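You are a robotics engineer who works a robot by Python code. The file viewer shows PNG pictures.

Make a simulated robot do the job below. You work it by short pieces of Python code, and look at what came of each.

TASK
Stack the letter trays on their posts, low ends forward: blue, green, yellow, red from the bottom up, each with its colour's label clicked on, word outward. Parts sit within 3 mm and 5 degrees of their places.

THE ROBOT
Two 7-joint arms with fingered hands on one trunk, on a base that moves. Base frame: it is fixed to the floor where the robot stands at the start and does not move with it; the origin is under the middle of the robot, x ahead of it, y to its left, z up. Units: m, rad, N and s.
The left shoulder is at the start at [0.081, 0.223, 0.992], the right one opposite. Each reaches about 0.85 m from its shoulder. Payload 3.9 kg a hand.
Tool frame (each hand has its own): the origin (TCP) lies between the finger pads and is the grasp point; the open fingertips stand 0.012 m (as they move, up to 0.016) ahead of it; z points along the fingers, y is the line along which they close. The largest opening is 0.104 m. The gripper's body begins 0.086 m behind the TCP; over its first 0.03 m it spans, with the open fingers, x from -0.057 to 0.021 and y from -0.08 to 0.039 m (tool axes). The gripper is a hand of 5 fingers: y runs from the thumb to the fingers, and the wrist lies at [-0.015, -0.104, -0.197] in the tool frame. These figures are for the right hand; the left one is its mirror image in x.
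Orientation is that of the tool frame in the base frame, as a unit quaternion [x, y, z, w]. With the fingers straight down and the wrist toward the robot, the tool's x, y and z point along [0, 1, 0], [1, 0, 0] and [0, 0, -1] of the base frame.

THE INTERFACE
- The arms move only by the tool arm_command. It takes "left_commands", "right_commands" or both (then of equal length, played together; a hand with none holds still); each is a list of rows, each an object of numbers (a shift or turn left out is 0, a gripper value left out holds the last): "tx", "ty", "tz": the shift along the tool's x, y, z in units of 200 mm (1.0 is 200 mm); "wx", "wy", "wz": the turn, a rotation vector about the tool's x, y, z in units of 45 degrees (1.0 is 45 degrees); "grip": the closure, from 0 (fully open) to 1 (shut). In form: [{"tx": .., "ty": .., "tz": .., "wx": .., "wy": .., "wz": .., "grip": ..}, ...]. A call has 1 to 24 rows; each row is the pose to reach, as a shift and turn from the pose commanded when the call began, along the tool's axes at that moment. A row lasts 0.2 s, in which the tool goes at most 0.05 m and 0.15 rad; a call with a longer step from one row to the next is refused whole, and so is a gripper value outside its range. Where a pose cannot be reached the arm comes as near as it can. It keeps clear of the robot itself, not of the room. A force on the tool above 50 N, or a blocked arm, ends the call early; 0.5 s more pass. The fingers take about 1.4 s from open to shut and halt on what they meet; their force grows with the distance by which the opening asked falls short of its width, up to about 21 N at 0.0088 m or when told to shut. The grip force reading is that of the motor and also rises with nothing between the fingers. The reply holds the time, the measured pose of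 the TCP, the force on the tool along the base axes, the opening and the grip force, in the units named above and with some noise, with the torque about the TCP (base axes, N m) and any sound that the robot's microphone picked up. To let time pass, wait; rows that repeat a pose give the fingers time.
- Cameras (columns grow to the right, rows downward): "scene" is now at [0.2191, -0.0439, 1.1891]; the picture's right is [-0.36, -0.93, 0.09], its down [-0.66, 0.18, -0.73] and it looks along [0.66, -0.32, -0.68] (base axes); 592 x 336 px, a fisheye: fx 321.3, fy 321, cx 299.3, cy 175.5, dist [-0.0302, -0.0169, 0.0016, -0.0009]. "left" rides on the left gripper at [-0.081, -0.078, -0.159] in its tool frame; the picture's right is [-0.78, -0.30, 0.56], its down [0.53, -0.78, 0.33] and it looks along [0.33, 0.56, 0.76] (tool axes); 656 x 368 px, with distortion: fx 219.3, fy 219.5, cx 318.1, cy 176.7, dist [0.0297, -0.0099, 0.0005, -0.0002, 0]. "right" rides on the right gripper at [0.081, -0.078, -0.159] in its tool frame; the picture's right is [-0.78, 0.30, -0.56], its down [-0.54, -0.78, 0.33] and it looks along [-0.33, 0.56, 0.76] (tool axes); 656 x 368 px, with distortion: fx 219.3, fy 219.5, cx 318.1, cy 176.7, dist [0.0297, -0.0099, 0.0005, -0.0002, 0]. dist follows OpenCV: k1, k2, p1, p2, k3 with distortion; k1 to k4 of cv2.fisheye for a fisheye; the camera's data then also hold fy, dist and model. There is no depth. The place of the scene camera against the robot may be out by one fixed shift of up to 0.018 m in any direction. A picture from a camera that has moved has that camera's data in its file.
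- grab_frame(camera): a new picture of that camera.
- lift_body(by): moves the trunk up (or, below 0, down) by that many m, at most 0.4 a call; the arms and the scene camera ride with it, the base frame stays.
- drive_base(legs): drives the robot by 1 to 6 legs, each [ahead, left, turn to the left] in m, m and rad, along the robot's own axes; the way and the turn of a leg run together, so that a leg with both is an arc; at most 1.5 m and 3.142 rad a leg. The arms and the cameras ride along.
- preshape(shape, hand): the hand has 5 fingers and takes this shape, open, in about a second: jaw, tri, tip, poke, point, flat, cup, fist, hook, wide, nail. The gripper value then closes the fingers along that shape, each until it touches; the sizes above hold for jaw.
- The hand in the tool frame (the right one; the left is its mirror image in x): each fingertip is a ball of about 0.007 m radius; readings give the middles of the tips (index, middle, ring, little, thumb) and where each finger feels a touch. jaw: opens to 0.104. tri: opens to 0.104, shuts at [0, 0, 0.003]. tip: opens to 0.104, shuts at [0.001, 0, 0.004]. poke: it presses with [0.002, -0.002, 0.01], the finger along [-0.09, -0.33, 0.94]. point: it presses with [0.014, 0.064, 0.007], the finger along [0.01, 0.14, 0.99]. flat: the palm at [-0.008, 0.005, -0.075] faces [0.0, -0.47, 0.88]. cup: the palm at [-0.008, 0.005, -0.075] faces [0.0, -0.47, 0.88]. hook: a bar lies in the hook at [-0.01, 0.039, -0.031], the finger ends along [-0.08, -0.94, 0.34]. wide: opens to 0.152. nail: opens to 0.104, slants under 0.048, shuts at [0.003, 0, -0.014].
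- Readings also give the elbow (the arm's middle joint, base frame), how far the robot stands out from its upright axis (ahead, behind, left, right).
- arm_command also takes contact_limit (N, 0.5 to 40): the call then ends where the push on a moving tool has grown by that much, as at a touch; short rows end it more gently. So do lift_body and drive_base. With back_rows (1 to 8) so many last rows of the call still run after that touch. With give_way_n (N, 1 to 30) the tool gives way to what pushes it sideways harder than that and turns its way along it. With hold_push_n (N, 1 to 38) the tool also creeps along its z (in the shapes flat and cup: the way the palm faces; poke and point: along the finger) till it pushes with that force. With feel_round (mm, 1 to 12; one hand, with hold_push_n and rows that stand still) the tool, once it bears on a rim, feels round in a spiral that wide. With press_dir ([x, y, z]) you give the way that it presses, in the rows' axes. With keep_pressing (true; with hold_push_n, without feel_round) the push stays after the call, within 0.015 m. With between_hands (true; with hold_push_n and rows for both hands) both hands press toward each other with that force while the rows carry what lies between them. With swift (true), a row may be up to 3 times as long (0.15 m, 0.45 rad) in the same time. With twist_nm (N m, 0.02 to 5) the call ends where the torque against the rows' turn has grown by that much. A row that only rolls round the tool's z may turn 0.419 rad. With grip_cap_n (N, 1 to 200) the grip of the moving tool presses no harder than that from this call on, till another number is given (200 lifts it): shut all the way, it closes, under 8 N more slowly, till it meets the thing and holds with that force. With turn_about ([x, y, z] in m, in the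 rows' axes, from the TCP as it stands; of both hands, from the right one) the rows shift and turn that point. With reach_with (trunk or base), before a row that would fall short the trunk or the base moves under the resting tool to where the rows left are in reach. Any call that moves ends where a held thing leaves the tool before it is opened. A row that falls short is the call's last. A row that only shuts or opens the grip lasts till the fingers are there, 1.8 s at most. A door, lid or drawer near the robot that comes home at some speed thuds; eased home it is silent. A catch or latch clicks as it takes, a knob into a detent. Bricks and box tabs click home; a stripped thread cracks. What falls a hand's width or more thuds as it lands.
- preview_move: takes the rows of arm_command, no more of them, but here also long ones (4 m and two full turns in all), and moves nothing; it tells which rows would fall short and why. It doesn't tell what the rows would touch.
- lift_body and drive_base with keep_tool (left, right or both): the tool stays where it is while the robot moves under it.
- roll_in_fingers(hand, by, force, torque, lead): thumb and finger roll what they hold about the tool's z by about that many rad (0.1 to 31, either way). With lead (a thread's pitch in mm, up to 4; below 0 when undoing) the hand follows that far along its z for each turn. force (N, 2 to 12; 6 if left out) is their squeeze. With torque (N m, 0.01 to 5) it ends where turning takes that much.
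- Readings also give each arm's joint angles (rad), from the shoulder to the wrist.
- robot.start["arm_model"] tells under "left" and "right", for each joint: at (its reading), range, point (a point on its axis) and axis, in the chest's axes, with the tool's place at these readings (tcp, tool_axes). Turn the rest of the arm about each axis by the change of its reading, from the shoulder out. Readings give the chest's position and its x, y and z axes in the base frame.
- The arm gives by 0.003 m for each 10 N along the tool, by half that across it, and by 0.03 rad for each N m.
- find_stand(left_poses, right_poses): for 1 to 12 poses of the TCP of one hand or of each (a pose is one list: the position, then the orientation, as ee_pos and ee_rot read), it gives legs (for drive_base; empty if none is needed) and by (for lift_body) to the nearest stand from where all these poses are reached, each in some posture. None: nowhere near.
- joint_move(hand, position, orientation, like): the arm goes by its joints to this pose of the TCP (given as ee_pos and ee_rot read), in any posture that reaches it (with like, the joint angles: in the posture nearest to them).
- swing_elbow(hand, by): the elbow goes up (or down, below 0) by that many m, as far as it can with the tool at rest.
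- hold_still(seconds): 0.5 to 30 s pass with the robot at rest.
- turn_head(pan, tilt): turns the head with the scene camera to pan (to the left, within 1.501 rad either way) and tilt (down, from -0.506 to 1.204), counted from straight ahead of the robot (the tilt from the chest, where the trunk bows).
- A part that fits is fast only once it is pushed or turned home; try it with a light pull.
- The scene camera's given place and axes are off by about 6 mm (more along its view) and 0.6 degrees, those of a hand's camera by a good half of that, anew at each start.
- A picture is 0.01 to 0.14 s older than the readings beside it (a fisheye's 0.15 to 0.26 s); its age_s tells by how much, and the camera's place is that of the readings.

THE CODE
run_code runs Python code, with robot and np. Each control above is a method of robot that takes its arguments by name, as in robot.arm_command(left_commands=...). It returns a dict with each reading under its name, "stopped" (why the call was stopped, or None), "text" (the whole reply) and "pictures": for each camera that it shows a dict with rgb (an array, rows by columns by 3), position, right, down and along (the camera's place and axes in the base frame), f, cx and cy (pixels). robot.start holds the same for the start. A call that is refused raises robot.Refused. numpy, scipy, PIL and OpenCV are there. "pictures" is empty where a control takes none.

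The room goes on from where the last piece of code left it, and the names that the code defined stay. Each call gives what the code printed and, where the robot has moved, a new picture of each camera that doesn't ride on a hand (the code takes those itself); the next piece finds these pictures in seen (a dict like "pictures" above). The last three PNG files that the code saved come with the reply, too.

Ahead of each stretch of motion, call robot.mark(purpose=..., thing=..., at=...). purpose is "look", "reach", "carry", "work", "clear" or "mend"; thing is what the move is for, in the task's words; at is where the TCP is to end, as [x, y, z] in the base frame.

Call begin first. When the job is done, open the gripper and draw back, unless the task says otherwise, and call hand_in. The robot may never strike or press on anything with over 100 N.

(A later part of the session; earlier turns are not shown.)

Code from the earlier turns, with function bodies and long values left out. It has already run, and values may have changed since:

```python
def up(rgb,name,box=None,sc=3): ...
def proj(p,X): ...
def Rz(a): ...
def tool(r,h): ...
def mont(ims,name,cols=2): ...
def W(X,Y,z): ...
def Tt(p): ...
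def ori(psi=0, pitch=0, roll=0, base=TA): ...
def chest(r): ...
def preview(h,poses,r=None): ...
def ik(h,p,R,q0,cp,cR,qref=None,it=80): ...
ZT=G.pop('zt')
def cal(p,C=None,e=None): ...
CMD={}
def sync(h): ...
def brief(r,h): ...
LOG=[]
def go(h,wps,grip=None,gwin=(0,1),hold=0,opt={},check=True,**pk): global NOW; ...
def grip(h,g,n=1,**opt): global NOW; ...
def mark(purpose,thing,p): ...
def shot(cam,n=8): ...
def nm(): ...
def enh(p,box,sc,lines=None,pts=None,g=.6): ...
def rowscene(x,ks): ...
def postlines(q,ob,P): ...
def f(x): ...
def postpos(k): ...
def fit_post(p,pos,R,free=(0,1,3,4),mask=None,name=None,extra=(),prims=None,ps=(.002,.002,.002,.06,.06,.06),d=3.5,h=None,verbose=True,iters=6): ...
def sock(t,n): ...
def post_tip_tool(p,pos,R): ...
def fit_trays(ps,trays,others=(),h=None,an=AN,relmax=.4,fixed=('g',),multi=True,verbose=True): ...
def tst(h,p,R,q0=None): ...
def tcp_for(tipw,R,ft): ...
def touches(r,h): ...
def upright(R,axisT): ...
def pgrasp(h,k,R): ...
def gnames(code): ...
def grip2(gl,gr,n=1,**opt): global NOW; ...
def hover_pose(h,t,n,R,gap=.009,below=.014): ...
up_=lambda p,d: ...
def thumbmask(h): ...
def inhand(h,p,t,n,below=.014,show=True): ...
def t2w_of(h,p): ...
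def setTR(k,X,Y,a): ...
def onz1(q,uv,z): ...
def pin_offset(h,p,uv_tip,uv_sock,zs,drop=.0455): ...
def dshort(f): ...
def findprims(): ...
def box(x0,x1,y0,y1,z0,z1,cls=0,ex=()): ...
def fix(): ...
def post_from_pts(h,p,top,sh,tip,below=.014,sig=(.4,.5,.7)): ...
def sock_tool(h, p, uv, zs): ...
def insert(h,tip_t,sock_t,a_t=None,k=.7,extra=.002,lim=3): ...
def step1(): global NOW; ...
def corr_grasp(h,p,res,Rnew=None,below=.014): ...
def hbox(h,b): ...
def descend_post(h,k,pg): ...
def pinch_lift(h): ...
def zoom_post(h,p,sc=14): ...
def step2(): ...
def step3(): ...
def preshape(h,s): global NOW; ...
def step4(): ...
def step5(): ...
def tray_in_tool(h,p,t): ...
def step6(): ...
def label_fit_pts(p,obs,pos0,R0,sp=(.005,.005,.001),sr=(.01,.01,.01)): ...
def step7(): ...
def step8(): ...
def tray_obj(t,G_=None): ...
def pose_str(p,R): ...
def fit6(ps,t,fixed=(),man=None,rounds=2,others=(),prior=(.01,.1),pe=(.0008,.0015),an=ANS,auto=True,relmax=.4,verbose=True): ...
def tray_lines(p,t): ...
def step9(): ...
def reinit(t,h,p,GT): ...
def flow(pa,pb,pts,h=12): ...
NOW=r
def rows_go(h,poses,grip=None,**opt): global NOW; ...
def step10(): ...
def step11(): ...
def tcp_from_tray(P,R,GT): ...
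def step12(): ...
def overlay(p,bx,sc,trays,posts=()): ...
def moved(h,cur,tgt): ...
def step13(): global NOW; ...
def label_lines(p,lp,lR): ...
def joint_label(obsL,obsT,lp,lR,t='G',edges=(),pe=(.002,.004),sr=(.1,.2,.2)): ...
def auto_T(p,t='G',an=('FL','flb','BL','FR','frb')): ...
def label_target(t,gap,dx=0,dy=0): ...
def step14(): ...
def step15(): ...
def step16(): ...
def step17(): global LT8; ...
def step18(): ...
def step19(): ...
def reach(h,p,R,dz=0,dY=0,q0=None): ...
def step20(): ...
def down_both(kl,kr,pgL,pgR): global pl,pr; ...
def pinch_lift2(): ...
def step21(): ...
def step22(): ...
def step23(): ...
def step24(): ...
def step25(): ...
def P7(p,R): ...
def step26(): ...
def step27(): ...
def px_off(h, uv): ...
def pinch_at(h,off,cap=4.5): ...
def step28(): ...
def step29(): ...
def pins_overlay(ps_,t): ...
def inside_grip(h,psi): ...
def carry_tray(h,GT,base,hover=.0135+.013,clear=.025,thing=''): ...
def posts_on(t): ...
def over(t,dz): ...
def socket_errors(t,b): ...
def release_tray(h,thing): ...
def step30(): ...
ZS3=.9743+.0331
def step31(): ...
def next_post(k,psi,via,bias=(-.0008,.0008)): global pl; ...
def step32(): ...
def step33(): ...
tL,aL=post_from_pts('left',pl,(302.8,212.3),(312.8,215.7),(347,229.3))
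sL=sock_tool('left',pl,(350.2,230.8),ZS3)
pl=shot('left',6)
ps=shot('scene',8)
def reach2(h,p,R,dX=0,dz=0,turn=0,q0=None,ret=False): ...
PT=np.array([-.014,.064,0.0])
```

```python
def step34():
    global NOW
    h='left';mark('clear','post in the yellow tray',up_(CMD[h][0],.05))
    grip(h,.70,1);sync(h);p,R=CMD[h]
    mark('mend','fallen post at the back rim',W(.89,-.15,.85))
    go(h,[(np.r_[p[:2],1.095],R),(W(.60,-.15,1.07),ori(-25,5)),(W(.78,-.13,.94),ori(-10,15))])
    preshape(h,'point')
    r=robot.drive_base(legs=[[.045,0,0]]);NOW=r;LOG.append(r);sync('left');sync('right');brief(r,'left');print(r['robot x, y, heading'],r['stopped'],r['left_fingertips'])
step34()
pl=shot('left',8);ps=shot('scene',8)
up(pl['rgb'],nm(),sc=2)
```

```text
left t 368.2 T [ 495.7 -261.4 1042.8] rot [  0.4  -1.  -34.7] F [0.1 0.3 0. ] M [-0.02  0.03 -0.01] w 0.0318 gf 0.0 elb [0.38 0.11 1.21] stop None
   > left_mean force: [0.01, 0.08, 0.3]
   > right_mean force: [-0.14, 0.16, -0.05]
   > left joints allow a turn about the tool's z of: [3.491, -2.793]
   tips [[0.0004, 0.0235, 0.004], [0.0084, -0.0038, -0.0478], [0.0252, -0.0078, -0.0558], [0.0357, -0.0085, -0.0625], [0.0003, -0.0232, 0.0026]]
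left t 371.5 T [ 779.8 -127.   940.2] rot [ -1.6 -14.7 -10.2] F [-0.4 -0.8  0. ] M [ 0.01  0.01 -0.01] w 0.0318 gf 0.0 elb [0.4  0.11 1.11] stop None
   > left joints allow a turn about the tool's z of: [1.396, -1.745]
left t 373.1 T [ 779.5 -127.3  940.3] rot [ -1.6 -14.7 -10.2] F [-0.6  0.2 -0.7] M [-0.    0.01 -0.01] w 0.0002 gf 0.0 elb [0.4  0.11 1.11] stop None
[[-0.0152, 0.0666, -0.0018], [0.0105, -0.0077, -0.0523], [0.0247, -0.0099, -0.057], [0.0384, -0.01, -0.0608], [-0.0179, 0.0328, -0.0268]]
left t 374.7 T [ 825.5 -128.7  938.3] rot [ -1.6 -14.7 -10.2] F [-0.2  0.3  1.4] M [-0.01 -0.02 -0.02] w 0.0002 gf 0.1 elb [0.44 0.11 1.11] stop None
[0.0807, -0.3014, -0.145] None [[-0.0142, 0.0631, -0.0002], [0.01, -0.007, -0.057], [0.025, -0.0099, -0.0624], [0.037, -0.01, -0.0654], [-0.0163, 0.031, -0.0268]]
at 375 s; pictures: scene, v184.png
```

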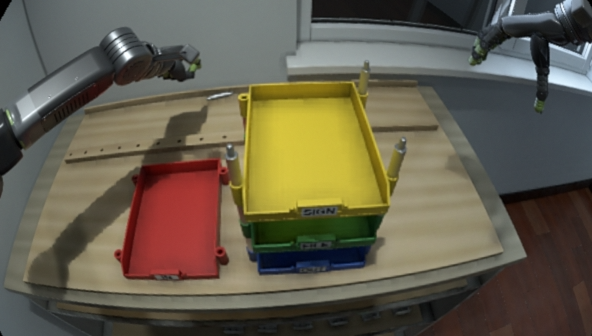

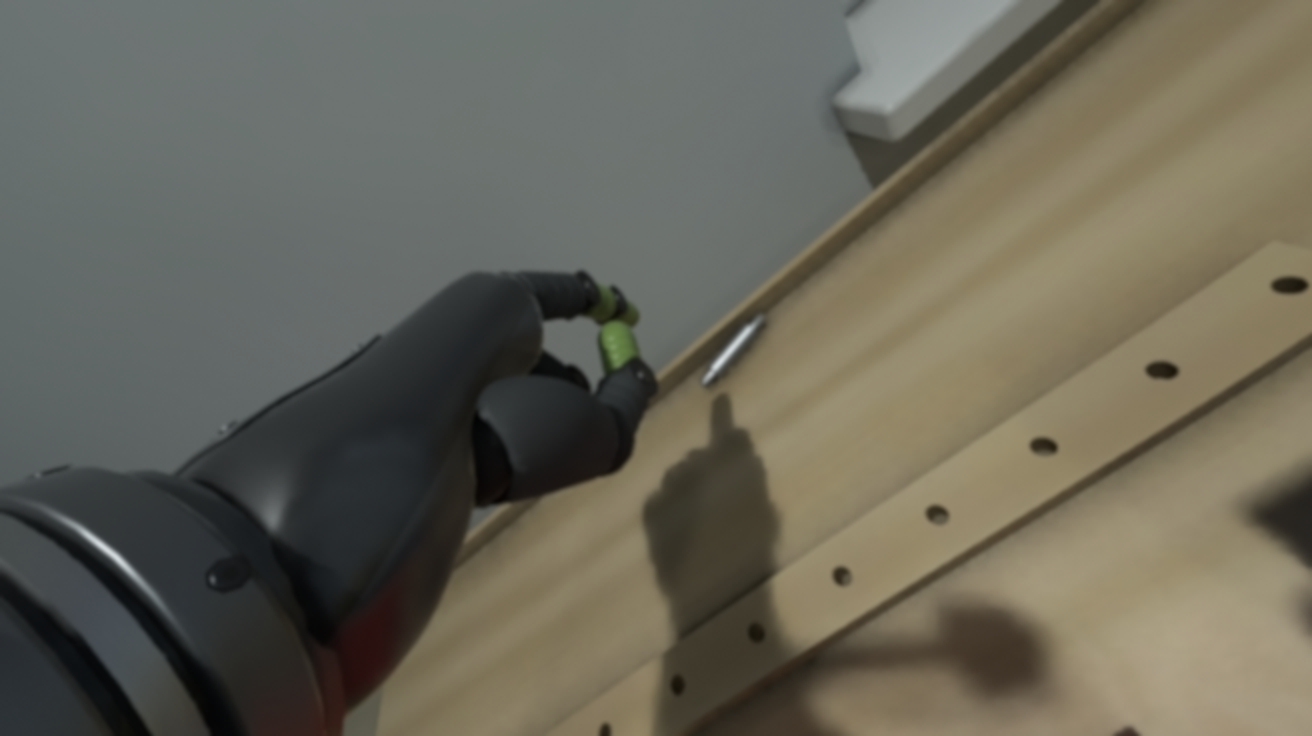

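```python
def step35():
    q=cal(pl)
    holes=[(645,142.3),(581,185),(521.5,223),(468.5,257.5),(421,288),(378,316.3),(338.5,342)]
    print([ (Tt(onz1(q,uv,.828))[:2]*1000).round(1) for uv in holes]);print([(Tt(postpos(k))[:2]*1000).round(1) for k in range(12,5,-1)])
step35()
enh(pl,(325,135,405,210),12).save(nm())
```

```text
[array([ 779.7, -359.7]), array([ 779.7, -307.6]), array([ 779.9, -255.7]), array([ 779.5, -203.5]), array([ 779.7, -151.9]), array([779.6, -99.9]), array([780. , -47.9])]
[array([ 778.8, -358.2]), array([ 778.8, -306.5]), array([ 778.8, -254.8]), array([ 778.8, -203.1]), array([ 778.8, -151.4]), array([778.8, -99.7]), array([778.8, -48. ])]
at 375 s; pictures: v185.png
```

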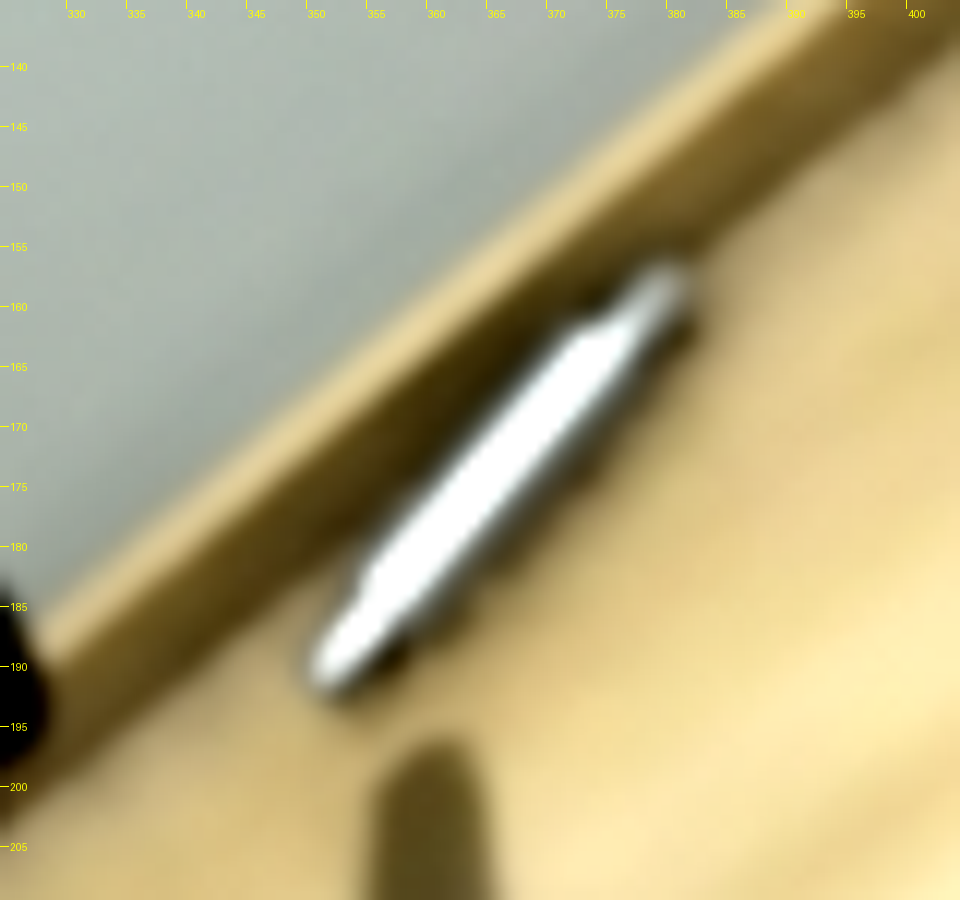

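```python
def step36():
    q=cal(pl)
    a=Tt(onz1(q,(351.3,192),ZT+.007));b=Tt(onz1(q,(381.7,157.7),ZT+.007));print(a,b,np.linalg.norm(a-b))
    print('rim foot',[Tt(onz1(q,uv,ZT)).round(4) for uv in[(327,201),(345,186.5),(388,152),(402,140.5)]])
    R=ori(-3,12);tip=np.array(NOW['left_fingertips'][0]);tip=np.array([-.0143,.0635,0])
    p=W(.957,-.161,.850)-R@tip
    print(preview('left',[(p,R),(up_(p,-.027),R)])['text'][:200])
    go('left',[(up_(p,.03)+W(-.01,0,0),R),(p,R)])
    r=NOW;pm,Rm=tool(r,'left');print([ (Tt(pm+Rm@np.array(x))*1000).round(1) for x in r['left_fingertips']])
step36()
pl=shot('left',8);ps=shot('scene',8)
enh(pl,(270,110,400,230),8).save(nm());enh(ps,(175,55,255,125),10).save(nm())
```

```text
[ 0.9423 -0.1446  0.8212] [ 0.9583 -0.2145  0.8212] 0.07169218573041353
rim foot [array([ 0.969 , -0.0993,  0.8142]), array([ 0.9682, -0.1395,  0.8142]), array([ 0.9665, -0.2284,  0.8142]), array([ 0.9665, -0.2556,  0.8142])]
every row is in reach
left fingertips at the last pose, as now bent (base frame): [[0.922, -0.297, 0.823], [0.849, -0.258, 0.864], [0.849, -0.242, 0.869], [0.849, -0.23, 0.872], [0.886, -0.293, 0.843]
left t 376.2 T [ 894.4 -143.9  838.2] rot [ -0.1 -11.9  -3.3] F [ 1.  -0.2  0.5] M [-0.02 -0.   -0.02] w 0.0002 gf 0.0 elb [0.48 0.   1.06] stop None
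   > left joints allow a turn about the tool's z of: [0.175, -0.698]
[array([ 955.2, -161.7,  851.3]), array([ 876.4, -133.1,  892.6]), array([ 873.4, -117.9,  897.3]), array([ 873.3, -105.9,  900.3]), array([ 918.3, -161.7,  870.7])]
at 376 s; pictures: scene, v186.png, v187.png
```

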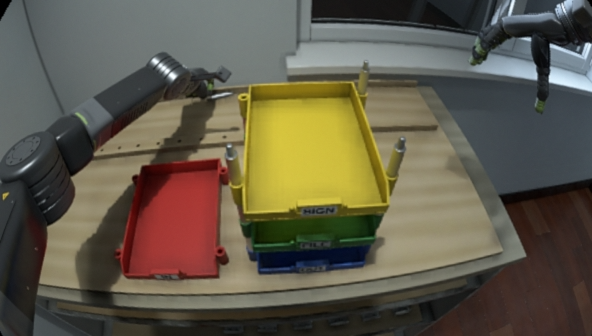

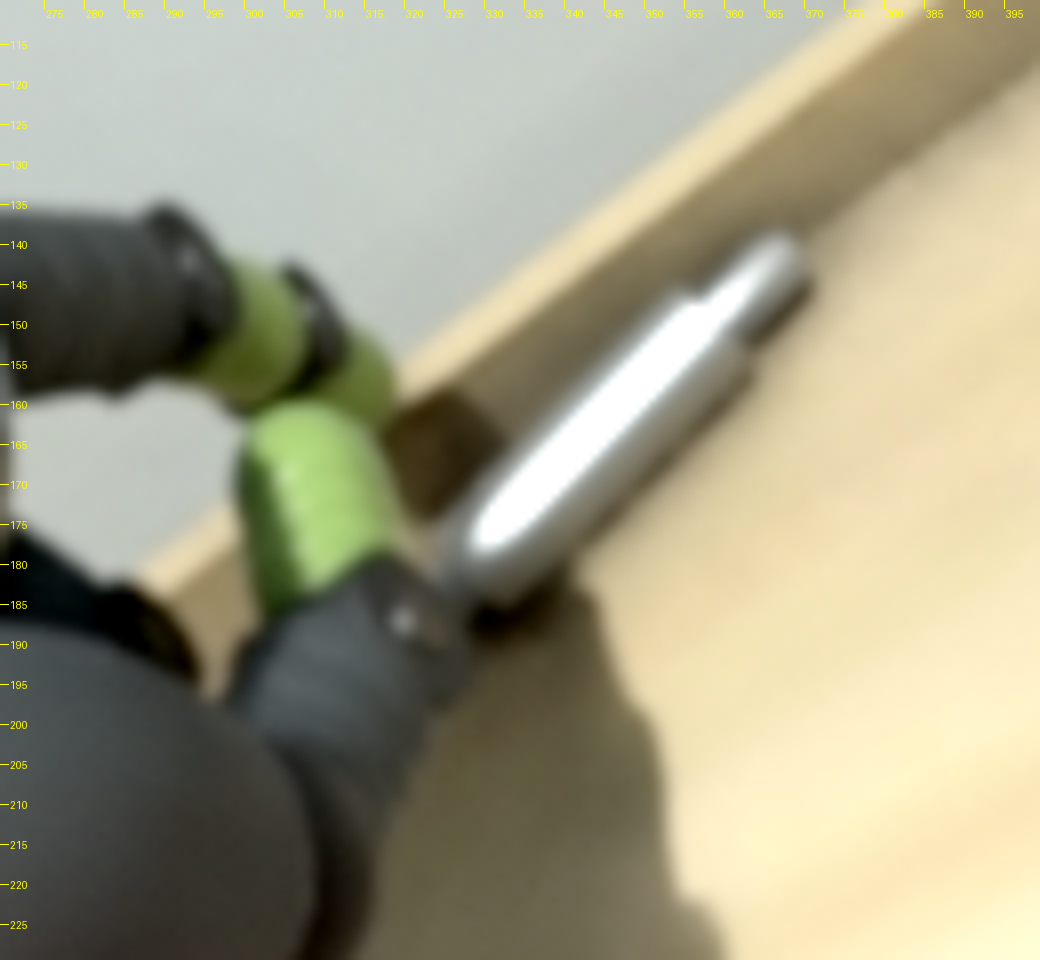

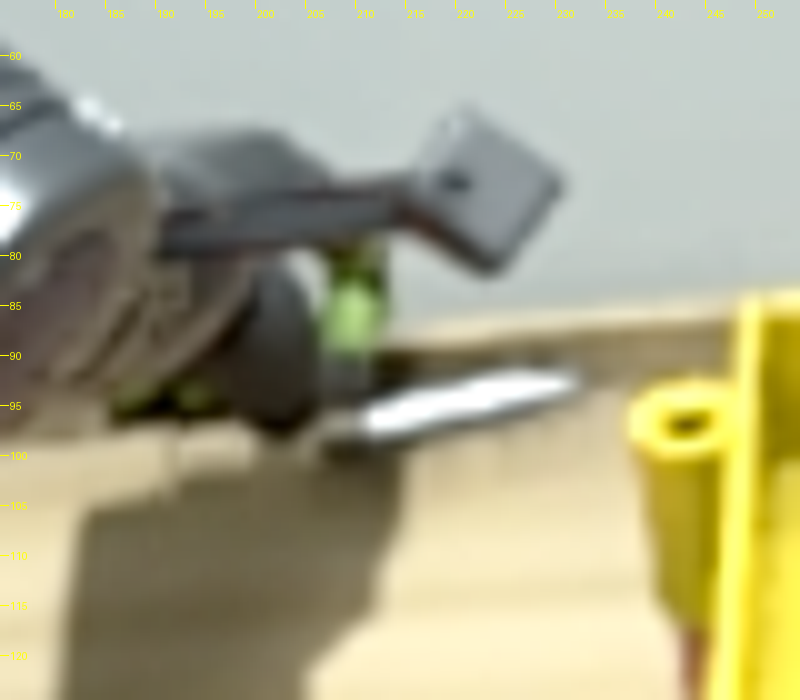

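```python
import inspect
print(NOW['text'])
pl=shot('left');ps=shot('scene')
up(pl['rgb'],nm(),sc=2);up(ps['rgb'],nm(),sc=2)
p,R=tool(NOW,'left');print(Tt(p)*1000,Tt(CMD['left'][0])*1000)
ft=np.array(NOW['left_fingertips']) if not isinstance(NOW['left_fingertips'],str) else NOW['left_fingertips']
print(ft)
```

```text
clock: 376.2
left_ee_pos: [0.8644, -0.2712, 0.8382]
left_ee_rot: [0.771, 0.629, 0.067, 0.079]
left_wrist_force: [1.0, -0.3, 0.5]
left_wrist_torque: [-0.02, 0.0, -0.02]
left_width: 0.0002
left_gripper_force: 0.0
left_shape: point
left_fingertips: [[-0.0142, 0.0631, -0.0002], [0.01, -0.007, -0.057], [0.025, -0.0099, -0.0624], [0.037, -0.01, -0.0654], [-0.0163, 0.031, -0.0268]]
left_joint angles: [1.506, 0.26, -1.595, 0.742, 0.986, -0.675, 0.719]
left_elbow: [0.4714, -0.0643, 1.0585]
right_ee_pos: [0.4687, -0.7149, 1.1009]
right_ee_rot: [0.596, 0.803, -0.001, 0.002]
right_wrist_force: [0.1, -0.7, 0.3]
right_wrist_torque: [0.02, 0.04, -0.01]
right_width: 0.1097
right_gripper_force: 0.0
right_shape: wide
right_fingertips: [[0.0067, 0.0606, 0.0016], [-0.0109, 0.061, 0.0022], [-0.0266, 0.0609, -0.0005], [-0.0441, 0.0606, -0.0214], [0.0003, -0.0634, 0.0]]
right_joint angles: [2.154, 1.344, -1.508, 1.85, 1.756, -1.41, 0.122]
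right_elbow: [0.1188, -0.8514, 1.1539]
left joints allow a turn about the tool's z of: [0.175, -0.698]
trunk travel left (down, up): [-0.23, 0.162]
robot x, y, heading: [0.0805, -0.3014, -0.147]
stands out: [0.842, 0.402, 0.352, 0.605]
chest position: [0.0813, -0.3019, 1.1142]
chest axes: [[0.985, -0.1427, -0.0969], [0.1435, 0.9896, 0.0015], [0.0957, -0.0154, 0.9953]]
head pan, tilt: [-0.101, 0.759]
[ 894.4434 -143.902   838.2   ] [ 895.7212 -143.4689  836.7976]
[[-0.0142  0.0631 -0.0002]
 [ 0.01   -0.007  -0.057 ]
 [ 0.025  -0.0099 -0.0624]
 [ 0.037  -0.01   -0.0654]
 [-0.0163  0.031  -0.0268]]
at 376 s; pictures: v188.png, v189.png
```

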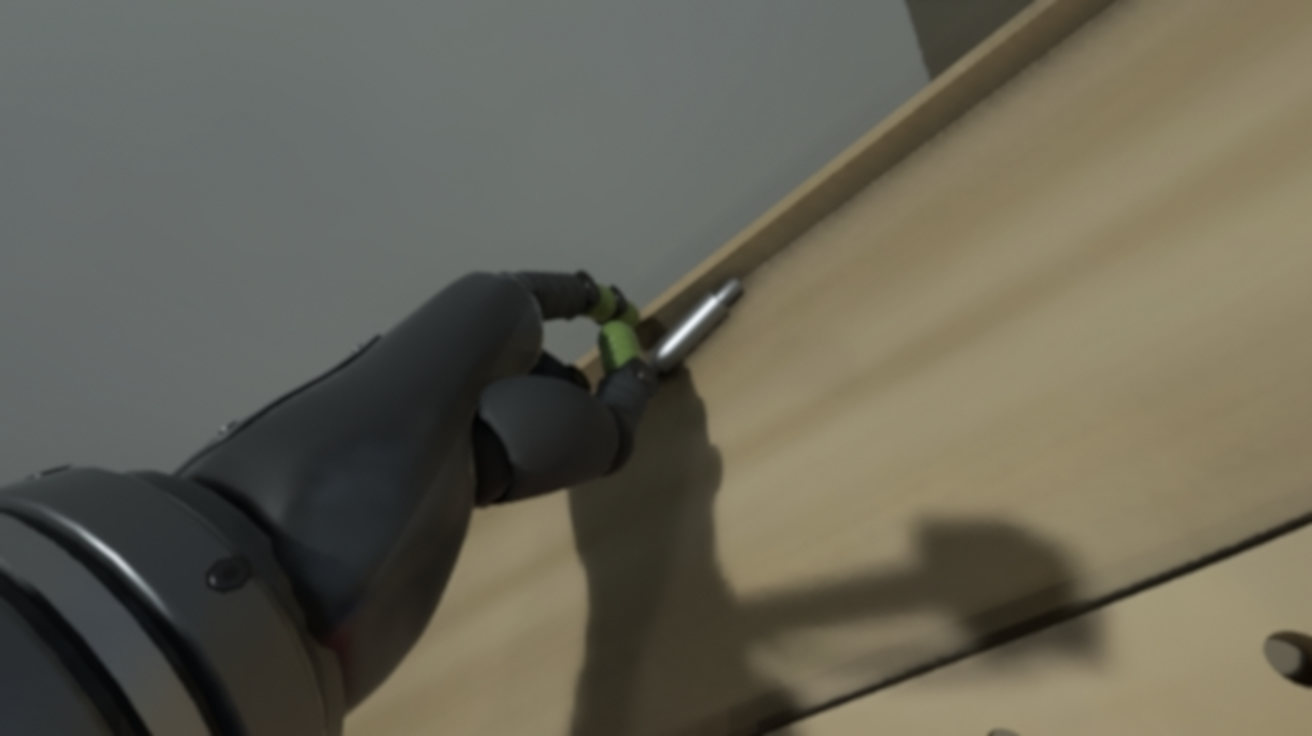

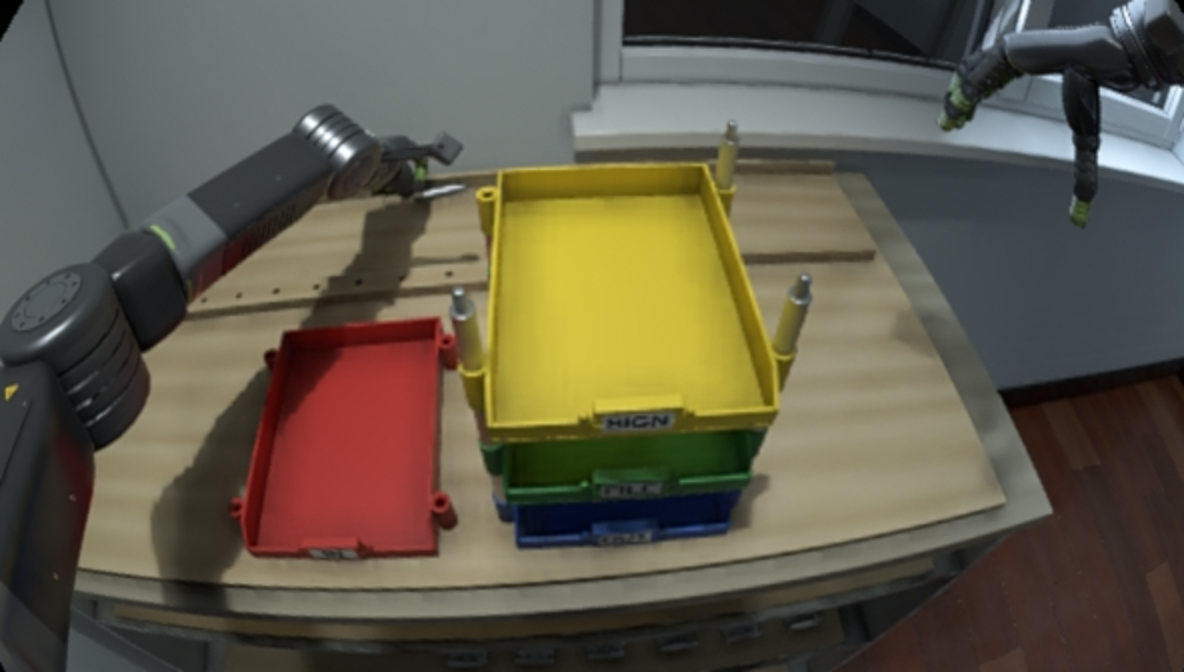

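```python
p,R=tool(NOW,'left');tipw=p+R@ft[0];print(Tt(tipw)*1000)
pts=np.array([tipw,W(.958,-.162,.84),W(.958,-.162,.823),W(.9423,-.1446,.821),W(.9583,-.2145,.821),W(.967,-.15,.8142),W(.967,-.25,.8142),W(.967,-.15,.832),W(.967,-.25,.832)])
uv=proj(pl,pts);print(uv.round(1))
im=enh(pl,(280,125,400,205),10,pts=uv);im.save(nm())
```

```text
[ 955.233  -161.6615  851.3345]
[[312.3 156.2]
 [318.8 160.3]
 [328.2 168.5]
 [320.4 188.2]
 [368.7 139.4]
 [322.6 173.5]
 [397.3 117.1]
 [313.1 165.7]
 [390.4 105.1]]
at 376 s; pictures: v190.png
```

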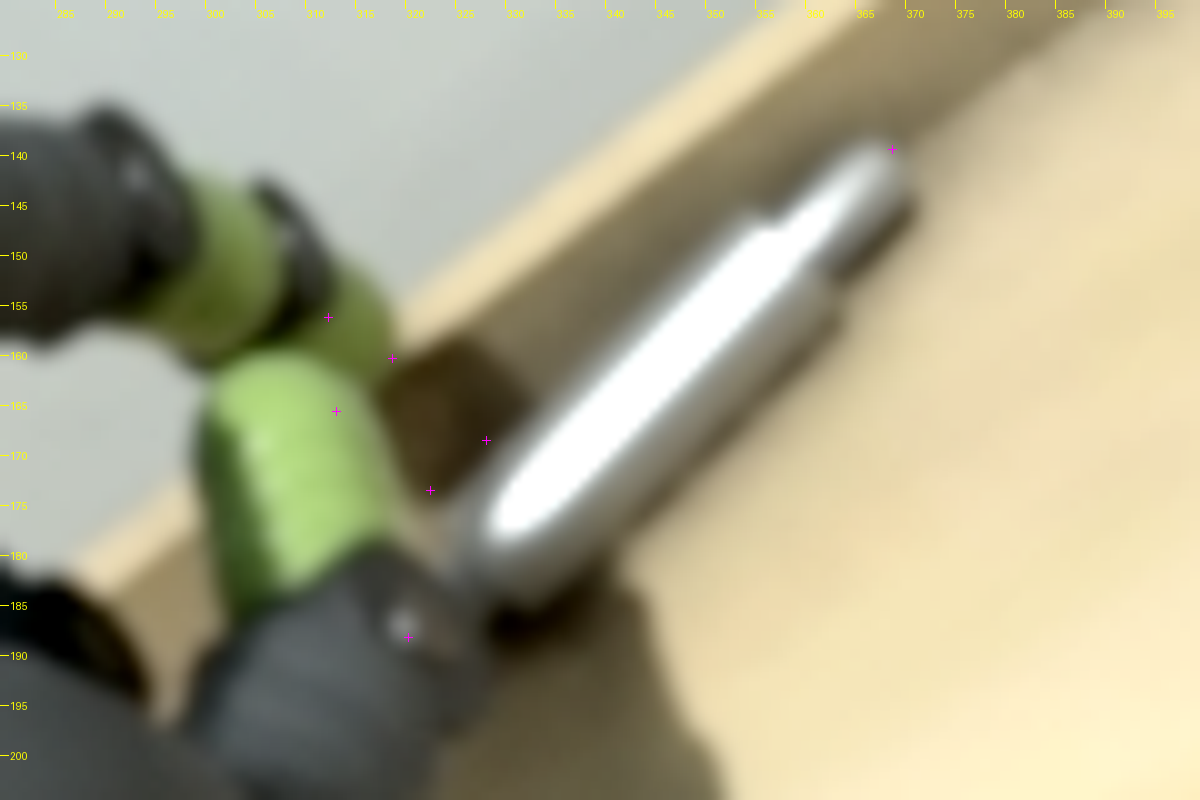

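```python
pc,Rc=CMD['left']
p1=pc+W(.002,-.001,-.008);p2=pc+W(.0025,-.001,-.027)
mark('mend','fallen post',p2)
r=go('left',[(p1,Rc),(p2,Rc)],step=.005,opt=dict(contact_limit=3))
p,R=tool(r,'left');ft=np.array(r['left_fingertips']);print(Tt(p+R@ft[0])*1000,r.get('left_touch'))
pl=shot('left');enh(pl,(280,125,400,205),10).save(nm())
```

```text
left t 377.8 T [ 897.3 -144.9  810.8] rot [ -0.1 -11.9  -3.3] F [-0.6  0.7 -0.5] M [ 0.01 -0.03  0.02] w 0.0002 gf 0.1 elb [ 0.48 -0.01  1.04] stop None
   > left joints allow a turn about the tool's z of: [0.175, -0.698]
[ 958.1065 -162.6581  823.9345] None
at 378 s; pictures: scene, v191.png
```

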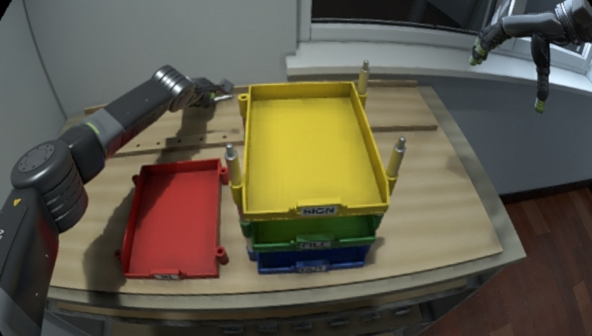

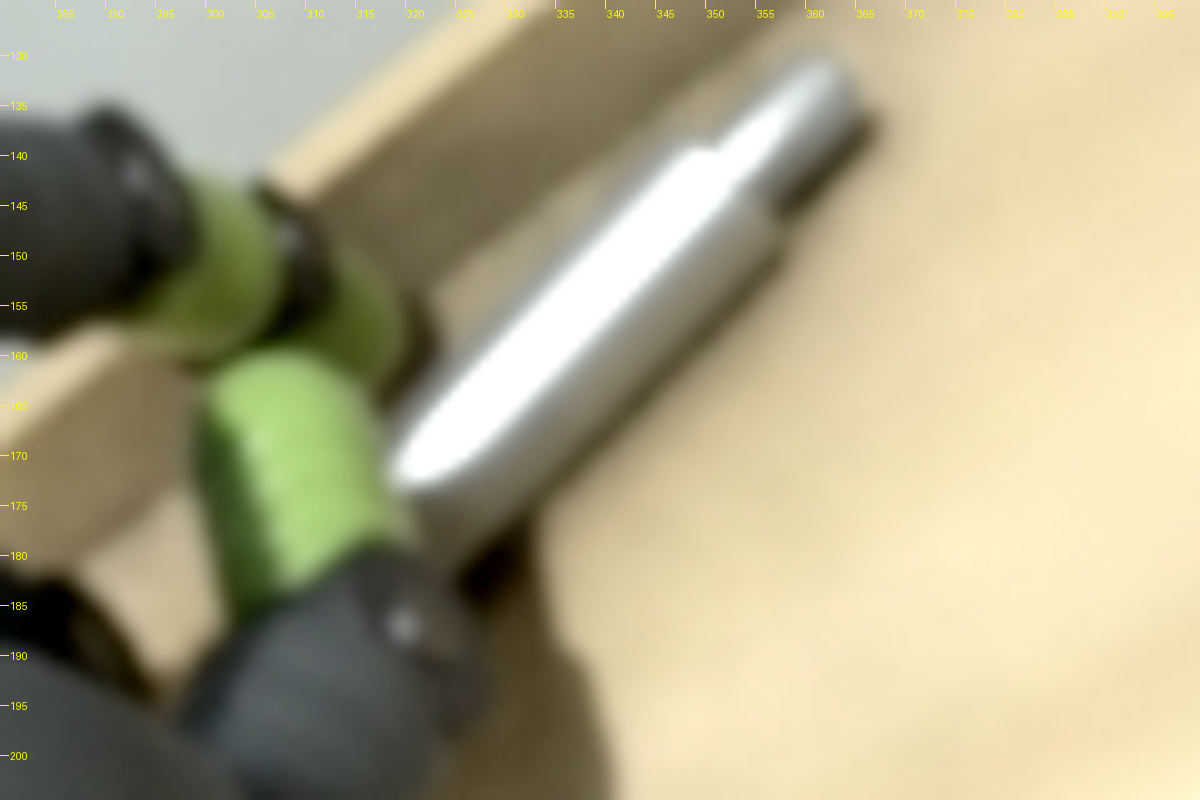

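```python
for uv in [(362.5,132.5),(353,144),(323,174)]:
    print(Tt(onz1(pl,uv,.8212))*1000)
for uv in [(322,154),(356,131),(297,175)]:
    print('rim',Tt(onz1(pl,uv,.8142))*1000)
```

```text
[ 943.1178 -215.5975  821.2   ]
[ 938.3877 -203.0775  821.2   ]
[ 930.2757 -165.2887  821.2   ]
rim [ 964.7692 -169.0713  814.2   ]
rim [ 959.8193 -211.1465  814.2   ]
rim [ 962.9468 -132.6732  814.2   ]
at 378 s; pictures: none, as the robot has not moved
```

```python
pc,Rc=CMD['left']
d=np.array([-.974,-.225,0])
offs=[np.array([-.002,-.006,0]),np.array([-.005,-.012,0]),np.array([-.008,-.0165,0])]
s=0
for st in [.003,.004,.0045,.0045,.0045,.0045,.004,.003,.002,.0015]:
    s+=st;offs.append(np.array([-.008,-.0165,0])+d*s)
poses=[(pc+W(*o),Rc) for o in offs]
mark('mend','fallen post',poses[-1][0])
r=rows_go('left',poses)
p,R=tool(r,'left');ft=np.array(r['left_fingertips']);print(Tt(p+R@ft[0])*1000,r.get('left_touch'))
pl=shot('left');enh(pl,(270,115,410,225),8).save(nm())
```

```text
left t 380.9 T [ 855.1 -169.8  809.6] rot [ -0.2 -12.   -3.2] F [-0.3  0.3  0.9] M [-0.    0.03  0.  ] w 0.0002 gf 0.1 elb [0.47 0.02 1.05] stop None
   > left joints allow a turn about the tool's z of: [0.349, -1.047]
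[ 915.8565 -187.5139  822.8594] None
at 381 s; pictures: scene, v192.png
```

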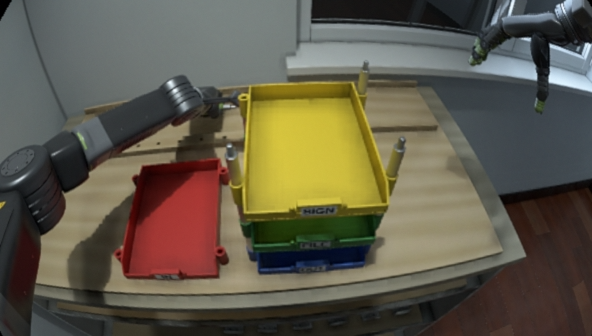

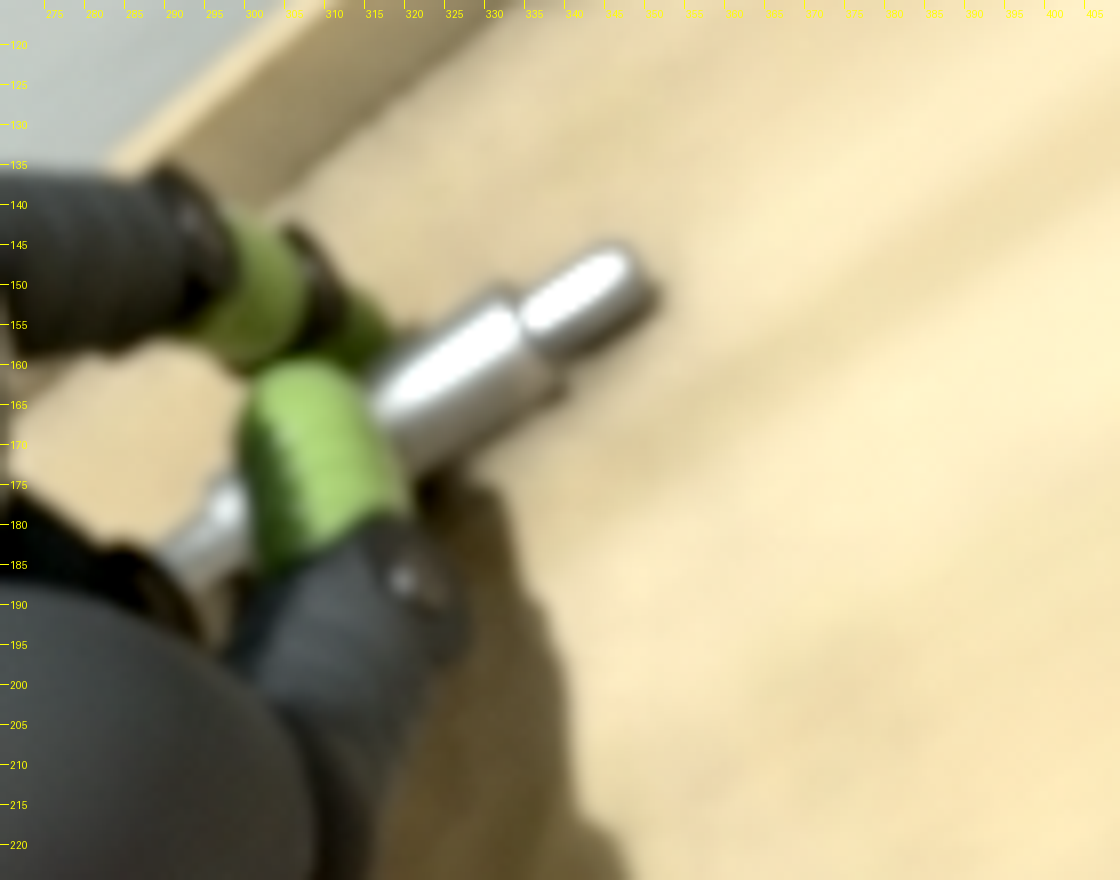

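```python
pl2=shot('left');enh(pl2,(270,115,410,225),8).save(nm())
for uv in [(348.5,149),(336,157.5),(299,180),(290,186)]:
    print(Tt(onz1(pl2,uv,.8212))*1000)
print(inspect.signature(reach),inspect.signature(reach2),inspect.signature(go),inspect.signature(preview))
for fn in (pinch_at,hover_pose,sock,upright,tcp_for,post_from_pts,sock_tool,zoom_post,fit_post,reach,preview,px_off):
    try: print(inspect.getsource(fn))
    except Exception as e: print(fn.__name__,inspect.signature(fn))
```

```text
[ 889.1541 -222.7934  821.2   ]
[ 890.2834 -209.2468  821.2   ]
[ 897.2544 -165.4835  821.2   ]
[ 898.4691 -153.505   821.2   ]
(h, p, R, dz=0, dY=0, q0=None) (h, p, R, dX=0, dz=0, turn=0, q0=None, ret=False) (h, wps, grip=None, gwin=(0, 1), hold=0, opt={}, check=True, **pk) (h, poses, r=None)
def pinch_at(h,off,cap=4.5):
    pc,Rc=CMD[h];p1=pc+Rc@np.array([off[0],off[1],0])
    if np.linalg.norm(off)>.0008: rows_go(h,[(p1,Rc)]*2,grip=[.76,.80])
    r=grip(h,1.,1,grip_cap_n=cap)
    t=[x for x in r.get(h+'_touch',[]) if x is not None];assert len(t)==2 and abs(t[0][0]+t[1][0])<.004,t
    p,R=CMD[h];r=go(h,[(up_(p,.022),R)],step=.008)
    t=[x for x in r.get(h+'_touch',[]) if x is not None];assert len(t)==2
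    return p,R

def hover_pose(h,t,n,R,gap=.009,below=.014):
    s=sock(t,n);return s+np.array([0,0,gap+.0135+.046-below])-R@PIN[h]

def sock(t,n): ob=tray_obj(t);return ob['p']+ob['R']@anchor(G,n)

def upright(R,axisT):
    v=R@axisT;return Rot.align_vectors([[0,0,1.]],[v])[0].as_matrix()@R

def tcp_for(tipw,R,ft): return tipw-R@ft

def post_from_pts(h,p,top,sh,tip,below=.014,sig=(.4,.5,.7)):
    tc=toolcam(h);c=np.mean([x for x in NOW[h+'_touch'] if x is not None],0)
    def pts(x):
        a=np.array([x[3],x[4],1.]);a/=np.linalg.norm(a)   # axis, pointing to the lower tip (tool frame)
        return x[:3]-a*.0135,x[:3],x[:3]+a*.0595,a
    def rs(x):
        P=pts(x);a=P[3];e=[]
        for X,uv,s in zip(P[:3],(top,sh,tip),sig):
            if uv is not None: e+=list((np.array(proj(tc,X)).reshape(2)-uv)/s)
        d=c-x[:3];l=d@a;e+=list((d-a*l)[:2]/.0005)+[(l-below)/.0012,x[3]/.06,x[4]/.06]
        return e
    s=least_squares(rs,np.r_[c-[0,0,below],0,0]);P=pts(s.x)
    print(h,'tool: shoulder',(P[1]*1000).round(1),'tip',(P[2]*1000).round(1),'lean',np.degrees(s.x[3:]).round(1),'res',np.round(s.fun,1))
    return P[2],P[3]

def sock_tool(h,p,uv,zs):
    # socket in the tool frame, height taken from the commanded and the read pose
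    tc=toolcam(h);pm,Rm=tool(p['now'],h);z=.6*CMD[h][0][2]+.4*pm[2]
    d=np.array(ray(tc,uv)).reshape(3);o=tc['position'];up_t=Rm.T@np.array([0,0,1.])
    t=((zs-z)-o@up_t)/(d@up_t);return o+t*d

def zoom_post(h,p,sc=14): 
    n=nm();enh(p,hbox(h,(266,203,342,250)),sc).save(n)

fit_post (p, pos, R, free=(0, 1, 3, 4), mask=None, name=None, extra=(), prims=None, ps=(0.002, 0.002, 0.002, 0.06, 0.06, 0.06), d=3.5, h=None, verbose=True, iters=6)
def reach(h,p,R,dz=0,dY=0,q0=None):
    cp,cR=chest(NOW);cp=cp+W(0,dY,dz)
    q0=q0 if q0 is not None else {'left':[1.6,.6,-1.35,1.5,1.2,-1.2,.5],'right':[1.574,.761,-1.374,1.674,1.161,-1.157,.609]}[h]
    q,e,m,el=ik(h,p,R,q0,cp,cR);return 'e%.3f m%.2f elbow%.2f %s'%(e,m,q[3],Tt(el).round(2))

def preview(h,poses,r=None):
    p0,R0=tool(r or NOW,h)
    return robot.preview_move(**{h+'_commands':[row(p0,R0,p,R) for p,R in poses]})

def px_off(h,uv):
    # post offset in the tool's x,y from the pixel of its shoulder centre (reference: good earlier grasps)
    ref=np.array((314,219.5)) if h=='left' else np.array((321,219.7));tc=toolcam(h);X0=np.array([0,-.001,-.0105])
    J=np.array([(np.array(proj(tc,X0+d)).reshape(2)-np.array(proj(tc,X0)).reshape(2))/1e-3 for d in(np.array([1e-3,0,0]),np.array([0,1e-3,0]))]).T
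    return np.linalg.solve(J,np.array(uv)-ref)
at 381 s; pictures: v193.png
```

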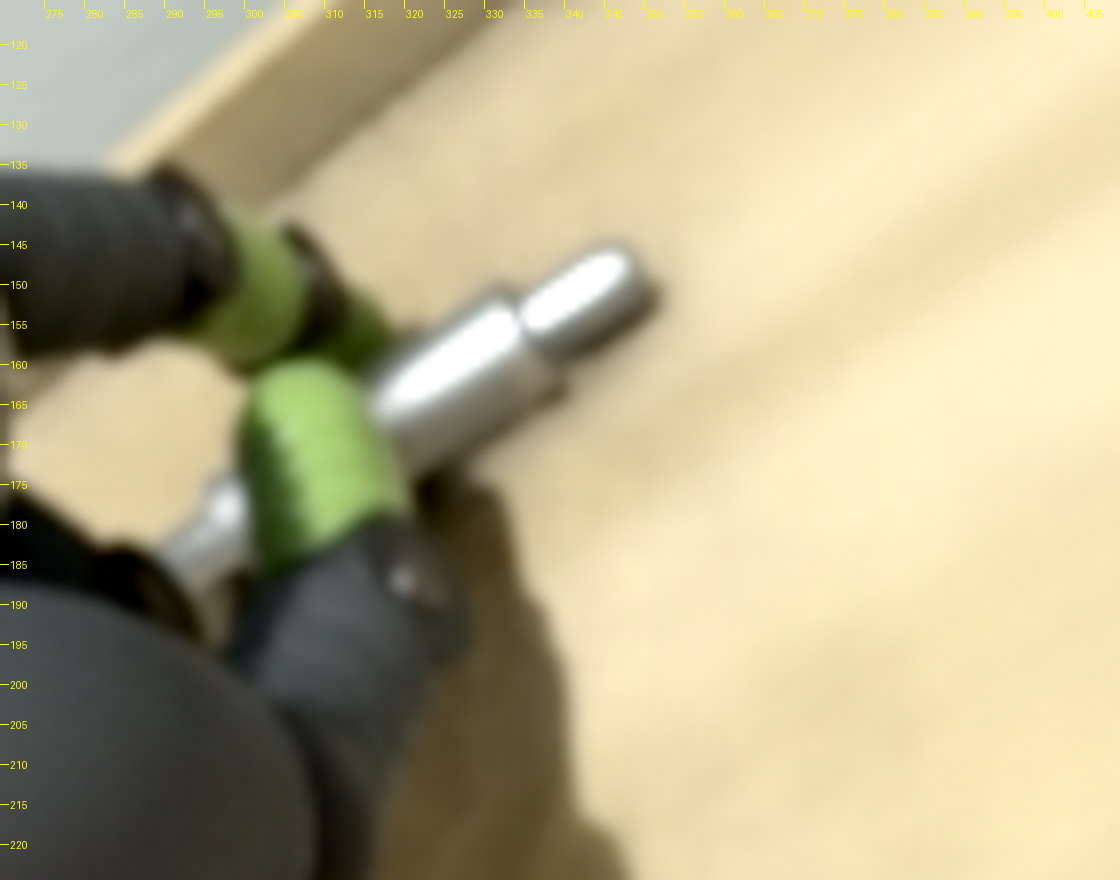

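```python
seen_=set()
for r_ in LOG:
    if r_.get('left_shape') in('tip','nail'):
        k=(r_['left_shape'],round(r_['left_width']*200))
        if k not in seen_:
            seen_.add(k);print(r_['left_shape'],r_['left_width'],r_['left_fingertips'],r_.get('left_touch'))
qn=NOW['left_joint angles']
for roll in (-45,-35,-25,-15):
    for pit in (0,6):
        print(roll,pit,reach('left',W(.8955,-.177,.825),ori(-7.5,pit,roll),q0=qn))
for roll in (45,55,65,75):
    for psi in (-60,-75,-90,-105,-120):
        print('ins',roll,psi,reach('left',W(.666,-.268,1.045),ori(psi,0,roll)))
```

```text
tip 0.0394 [[-0.0001, 0.0251, 0.0045], [0.01, -0.0039, -0.0472], [0.0248, -0.007, -0.0547], [0.0362, -0.0079, -0.0621], [-0.0002, -0.028, 0.0029]] None
tip 0.0076 [[-0.0009, 0.01, 0.0036], [0.0089, -0.0036, -0.0515], [0.0256, -0.0073, -0.0605], [0.0358, -0.0073, -0.0658], [0.0005, -0.0143, 0.0024]] [[-0.0011, 0.005, 0.0051], None, None, None, [0.0003, -0.0076, 0.0027]]
tip 0.0293 [[-0.0013, 0.0226, 0.0039], [0.0094, -0.0044, -0.0478], [0.0251, -0.0072, -0.0568], [0.0363, -0.0074, -0.0622], [0.0003, -0.0245, 0.003]] None
tip 0.0939 [[-0.0003, 0.0542, 0.0029], [0.0085, -0.0031, -0.0455], [0.0247, -0.0073, -0.0509], [0.0367, -0.0092, -0.0556], [0.0002, -0.0594, 0.0016]] None
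tip 0.0073 [[-0.0015, 0.0105, 0.004], [0.0097, -0.0034, -0.0586], [0.0255, -0.0058, -0.065], [0.0374, -0.0059, -0.0699], [0.0006, -0.0128, 0.0021]] [[0.0006, 0.005, 0.0043], None, None, None, [0.001, -0.0077, 0.0033]]
tip 0.0331 [[0.0002, 0.0226, 0.0038], [0.009, -0.0034, -0.0483], [0.0255, -0.0067, -0.0557], [0.0371, -0.0079, -0.0626], [0.0003, -0.0231, 0.0026]] None
tip 0.0205 [[-0.0002, 0.0169, 0.004], [0.0095, -0.0038, -0.0471], [0.0249, -0.0069, -0.054], [0.0354, -0.008, -0.0622], [-0.0006, -0.0177, 0.0034]] None
-45 0 e0.044 m0.00 elbow0.03 [ 0.48 -0.06  1.04]
-45 6 e0.026 m0.00 elbow0.03 [ 0.48 -0.06  1.03]
-35 0 e0.035 m0.32 elbow0.36 [ 0.47 -0.03  1.02]
-35 6 e0.019 m0.00 elbow0.03 [ 0.48 -0.07  1.05]
-25 0 e0.028 m0.30 elbow0.33 [ 0.48 -0.04  1.03]
-25 6 e0.002 m0.09 elbow0.13 [ 0.48 -0.07  1.05]
-15 0 e0.020 m0.00 elbow0.03 [ 0.48 -0.1   1.06]
-15 6 e0.000 m0.26 elbow0.30 [ 0.48 -0.06  1.04]
ins 45 -60 e0.000 m0.59 elbow1.92 [0.46 0.06 1.17]
ins 45 -75 e0.000 m0.57 elbow1.95 [0.45 0.09 1.15]
ins 45 -90 e0.000 m0.61 elbow1.91 [0.44 0.12 1.13]
ins 45 -105 e0.000 m0.70 elbow1.81 [0.44 0.12 1.09]
ins 45 -120 e0.000 m0.85 elbow1.66 [0.44 0.1  1.05]
ins 55 -60 e0.000 m0.52 elbow1.99 [0.47 0.05 1.17]
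ins 55 -75 e0.000 m0.47 elbow2.04 [0.45 0.09 1.15]
ins 55 -90 e0.000 m0.50 elbow2.02 [0.43 0.13 1.13]
ins 55 -105 e0.000 m0.59 elbow1.93 [0.42 0.14 1.1 ]
ins 55 -120 e0.000 m0.74 elbow1.77 [0.43 0.12 1.04]
ins 65 -60 e0.000 m0.48 elbow2.04 [0.47 0.04 1.17]
ins 65 -75 e0.000 m0.40 elbow2.11 [0.45 0.09 1.14]
ins 65 -90 e0.000 m0.41 elbow2.10 [0.43 0.13 1.12]
ins 65 -105 e0.000 m0.50 elbow2.02 [0.41 0.16 1.14]
ins 65 -120 e0.000 m0.65 elbow1.86 [0.41 0.14 1.02]
ins 75 -60 e0.000 m0.45 elbow2.07 [0.47 0.03 1.17]
ins 75 -75 e0.000 m0.36 elbow2.16 [0.45 0.09 1.13]
ins 75 -90 e0.000 m0.35 elbow2.16 [0.43 0.13 1.1 ]
ins 75 -105 e0.000 m0.44 elbow2.08 [0.4  0.16 1.11]
ins 75 -120 e0.000 m0.58 elbow1.92 [0.39 0.16 1.18]
at 381 s; pictures: none, as the robot has not moved
```

```python
up(pl2['rgb'],nm(),sc=2)
for X in (.88,.87,.86,.85):
    for psi in (-8,0,8):
        print(X,psi,[reach('left',W(X,-.177,.825),ori(psi,5,roll),q0=qn)[:24] for roll in (-35,-25)])
```

```text
0.88 -8 ['e0.000 m0.17 elbow0.21 [', 'e0.000 m0.42 elbow0.45 [']
0.88 0 ['e0.000 m0.57 elbow0.61 [', 'e0.000 m0.62 elbow0.65 [']
0.88 8 ['e0.000 m0.74 elbow0.78 [', 'e0.000 m0.70 elbow0.77 [']
0.87 -8 ['e0.000 m0.45 elbow0.49 [', 'e0.000 m0.57 elbow0.61 [']
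0.87 0 ['e0.000 m0.69 elbow0.72 [', 'e0.000 m0.72 elbow0.76 [']
0.87 8 ['e0.000 m0.79 elbow0.87 [', 'e0.000 m0.74 elbow0.86 [']
0.86 -8 ['e0.000 m0.60 elbow0.63 [', 'e0.000 m0.69 elbow0.73 [']
0.86 0 ['e0.000 m0.78 elbow0.82 [', 'e0.000 m0.77 elbow0.86 [']
0.86 8 ['e0.000 m0.83 elbow0.95 [', 'e0.000 m0.78 elbow0.94 [']
0.85 -8 ['e0.000 m0.71 elbow0.74 [', 'e0.000 m0.77 elbow0.82 [']
0.85 0 ['e0.000 m0.83 elbow0.91 [', 'e0.000 m0.81 elbow0.94 [']
0.85 8 ['e0.000 m0.86 elbow1.02 [', 'e0.000 m0.82 elbow1.02 [']
at 381 s; pictures: v194.png
```

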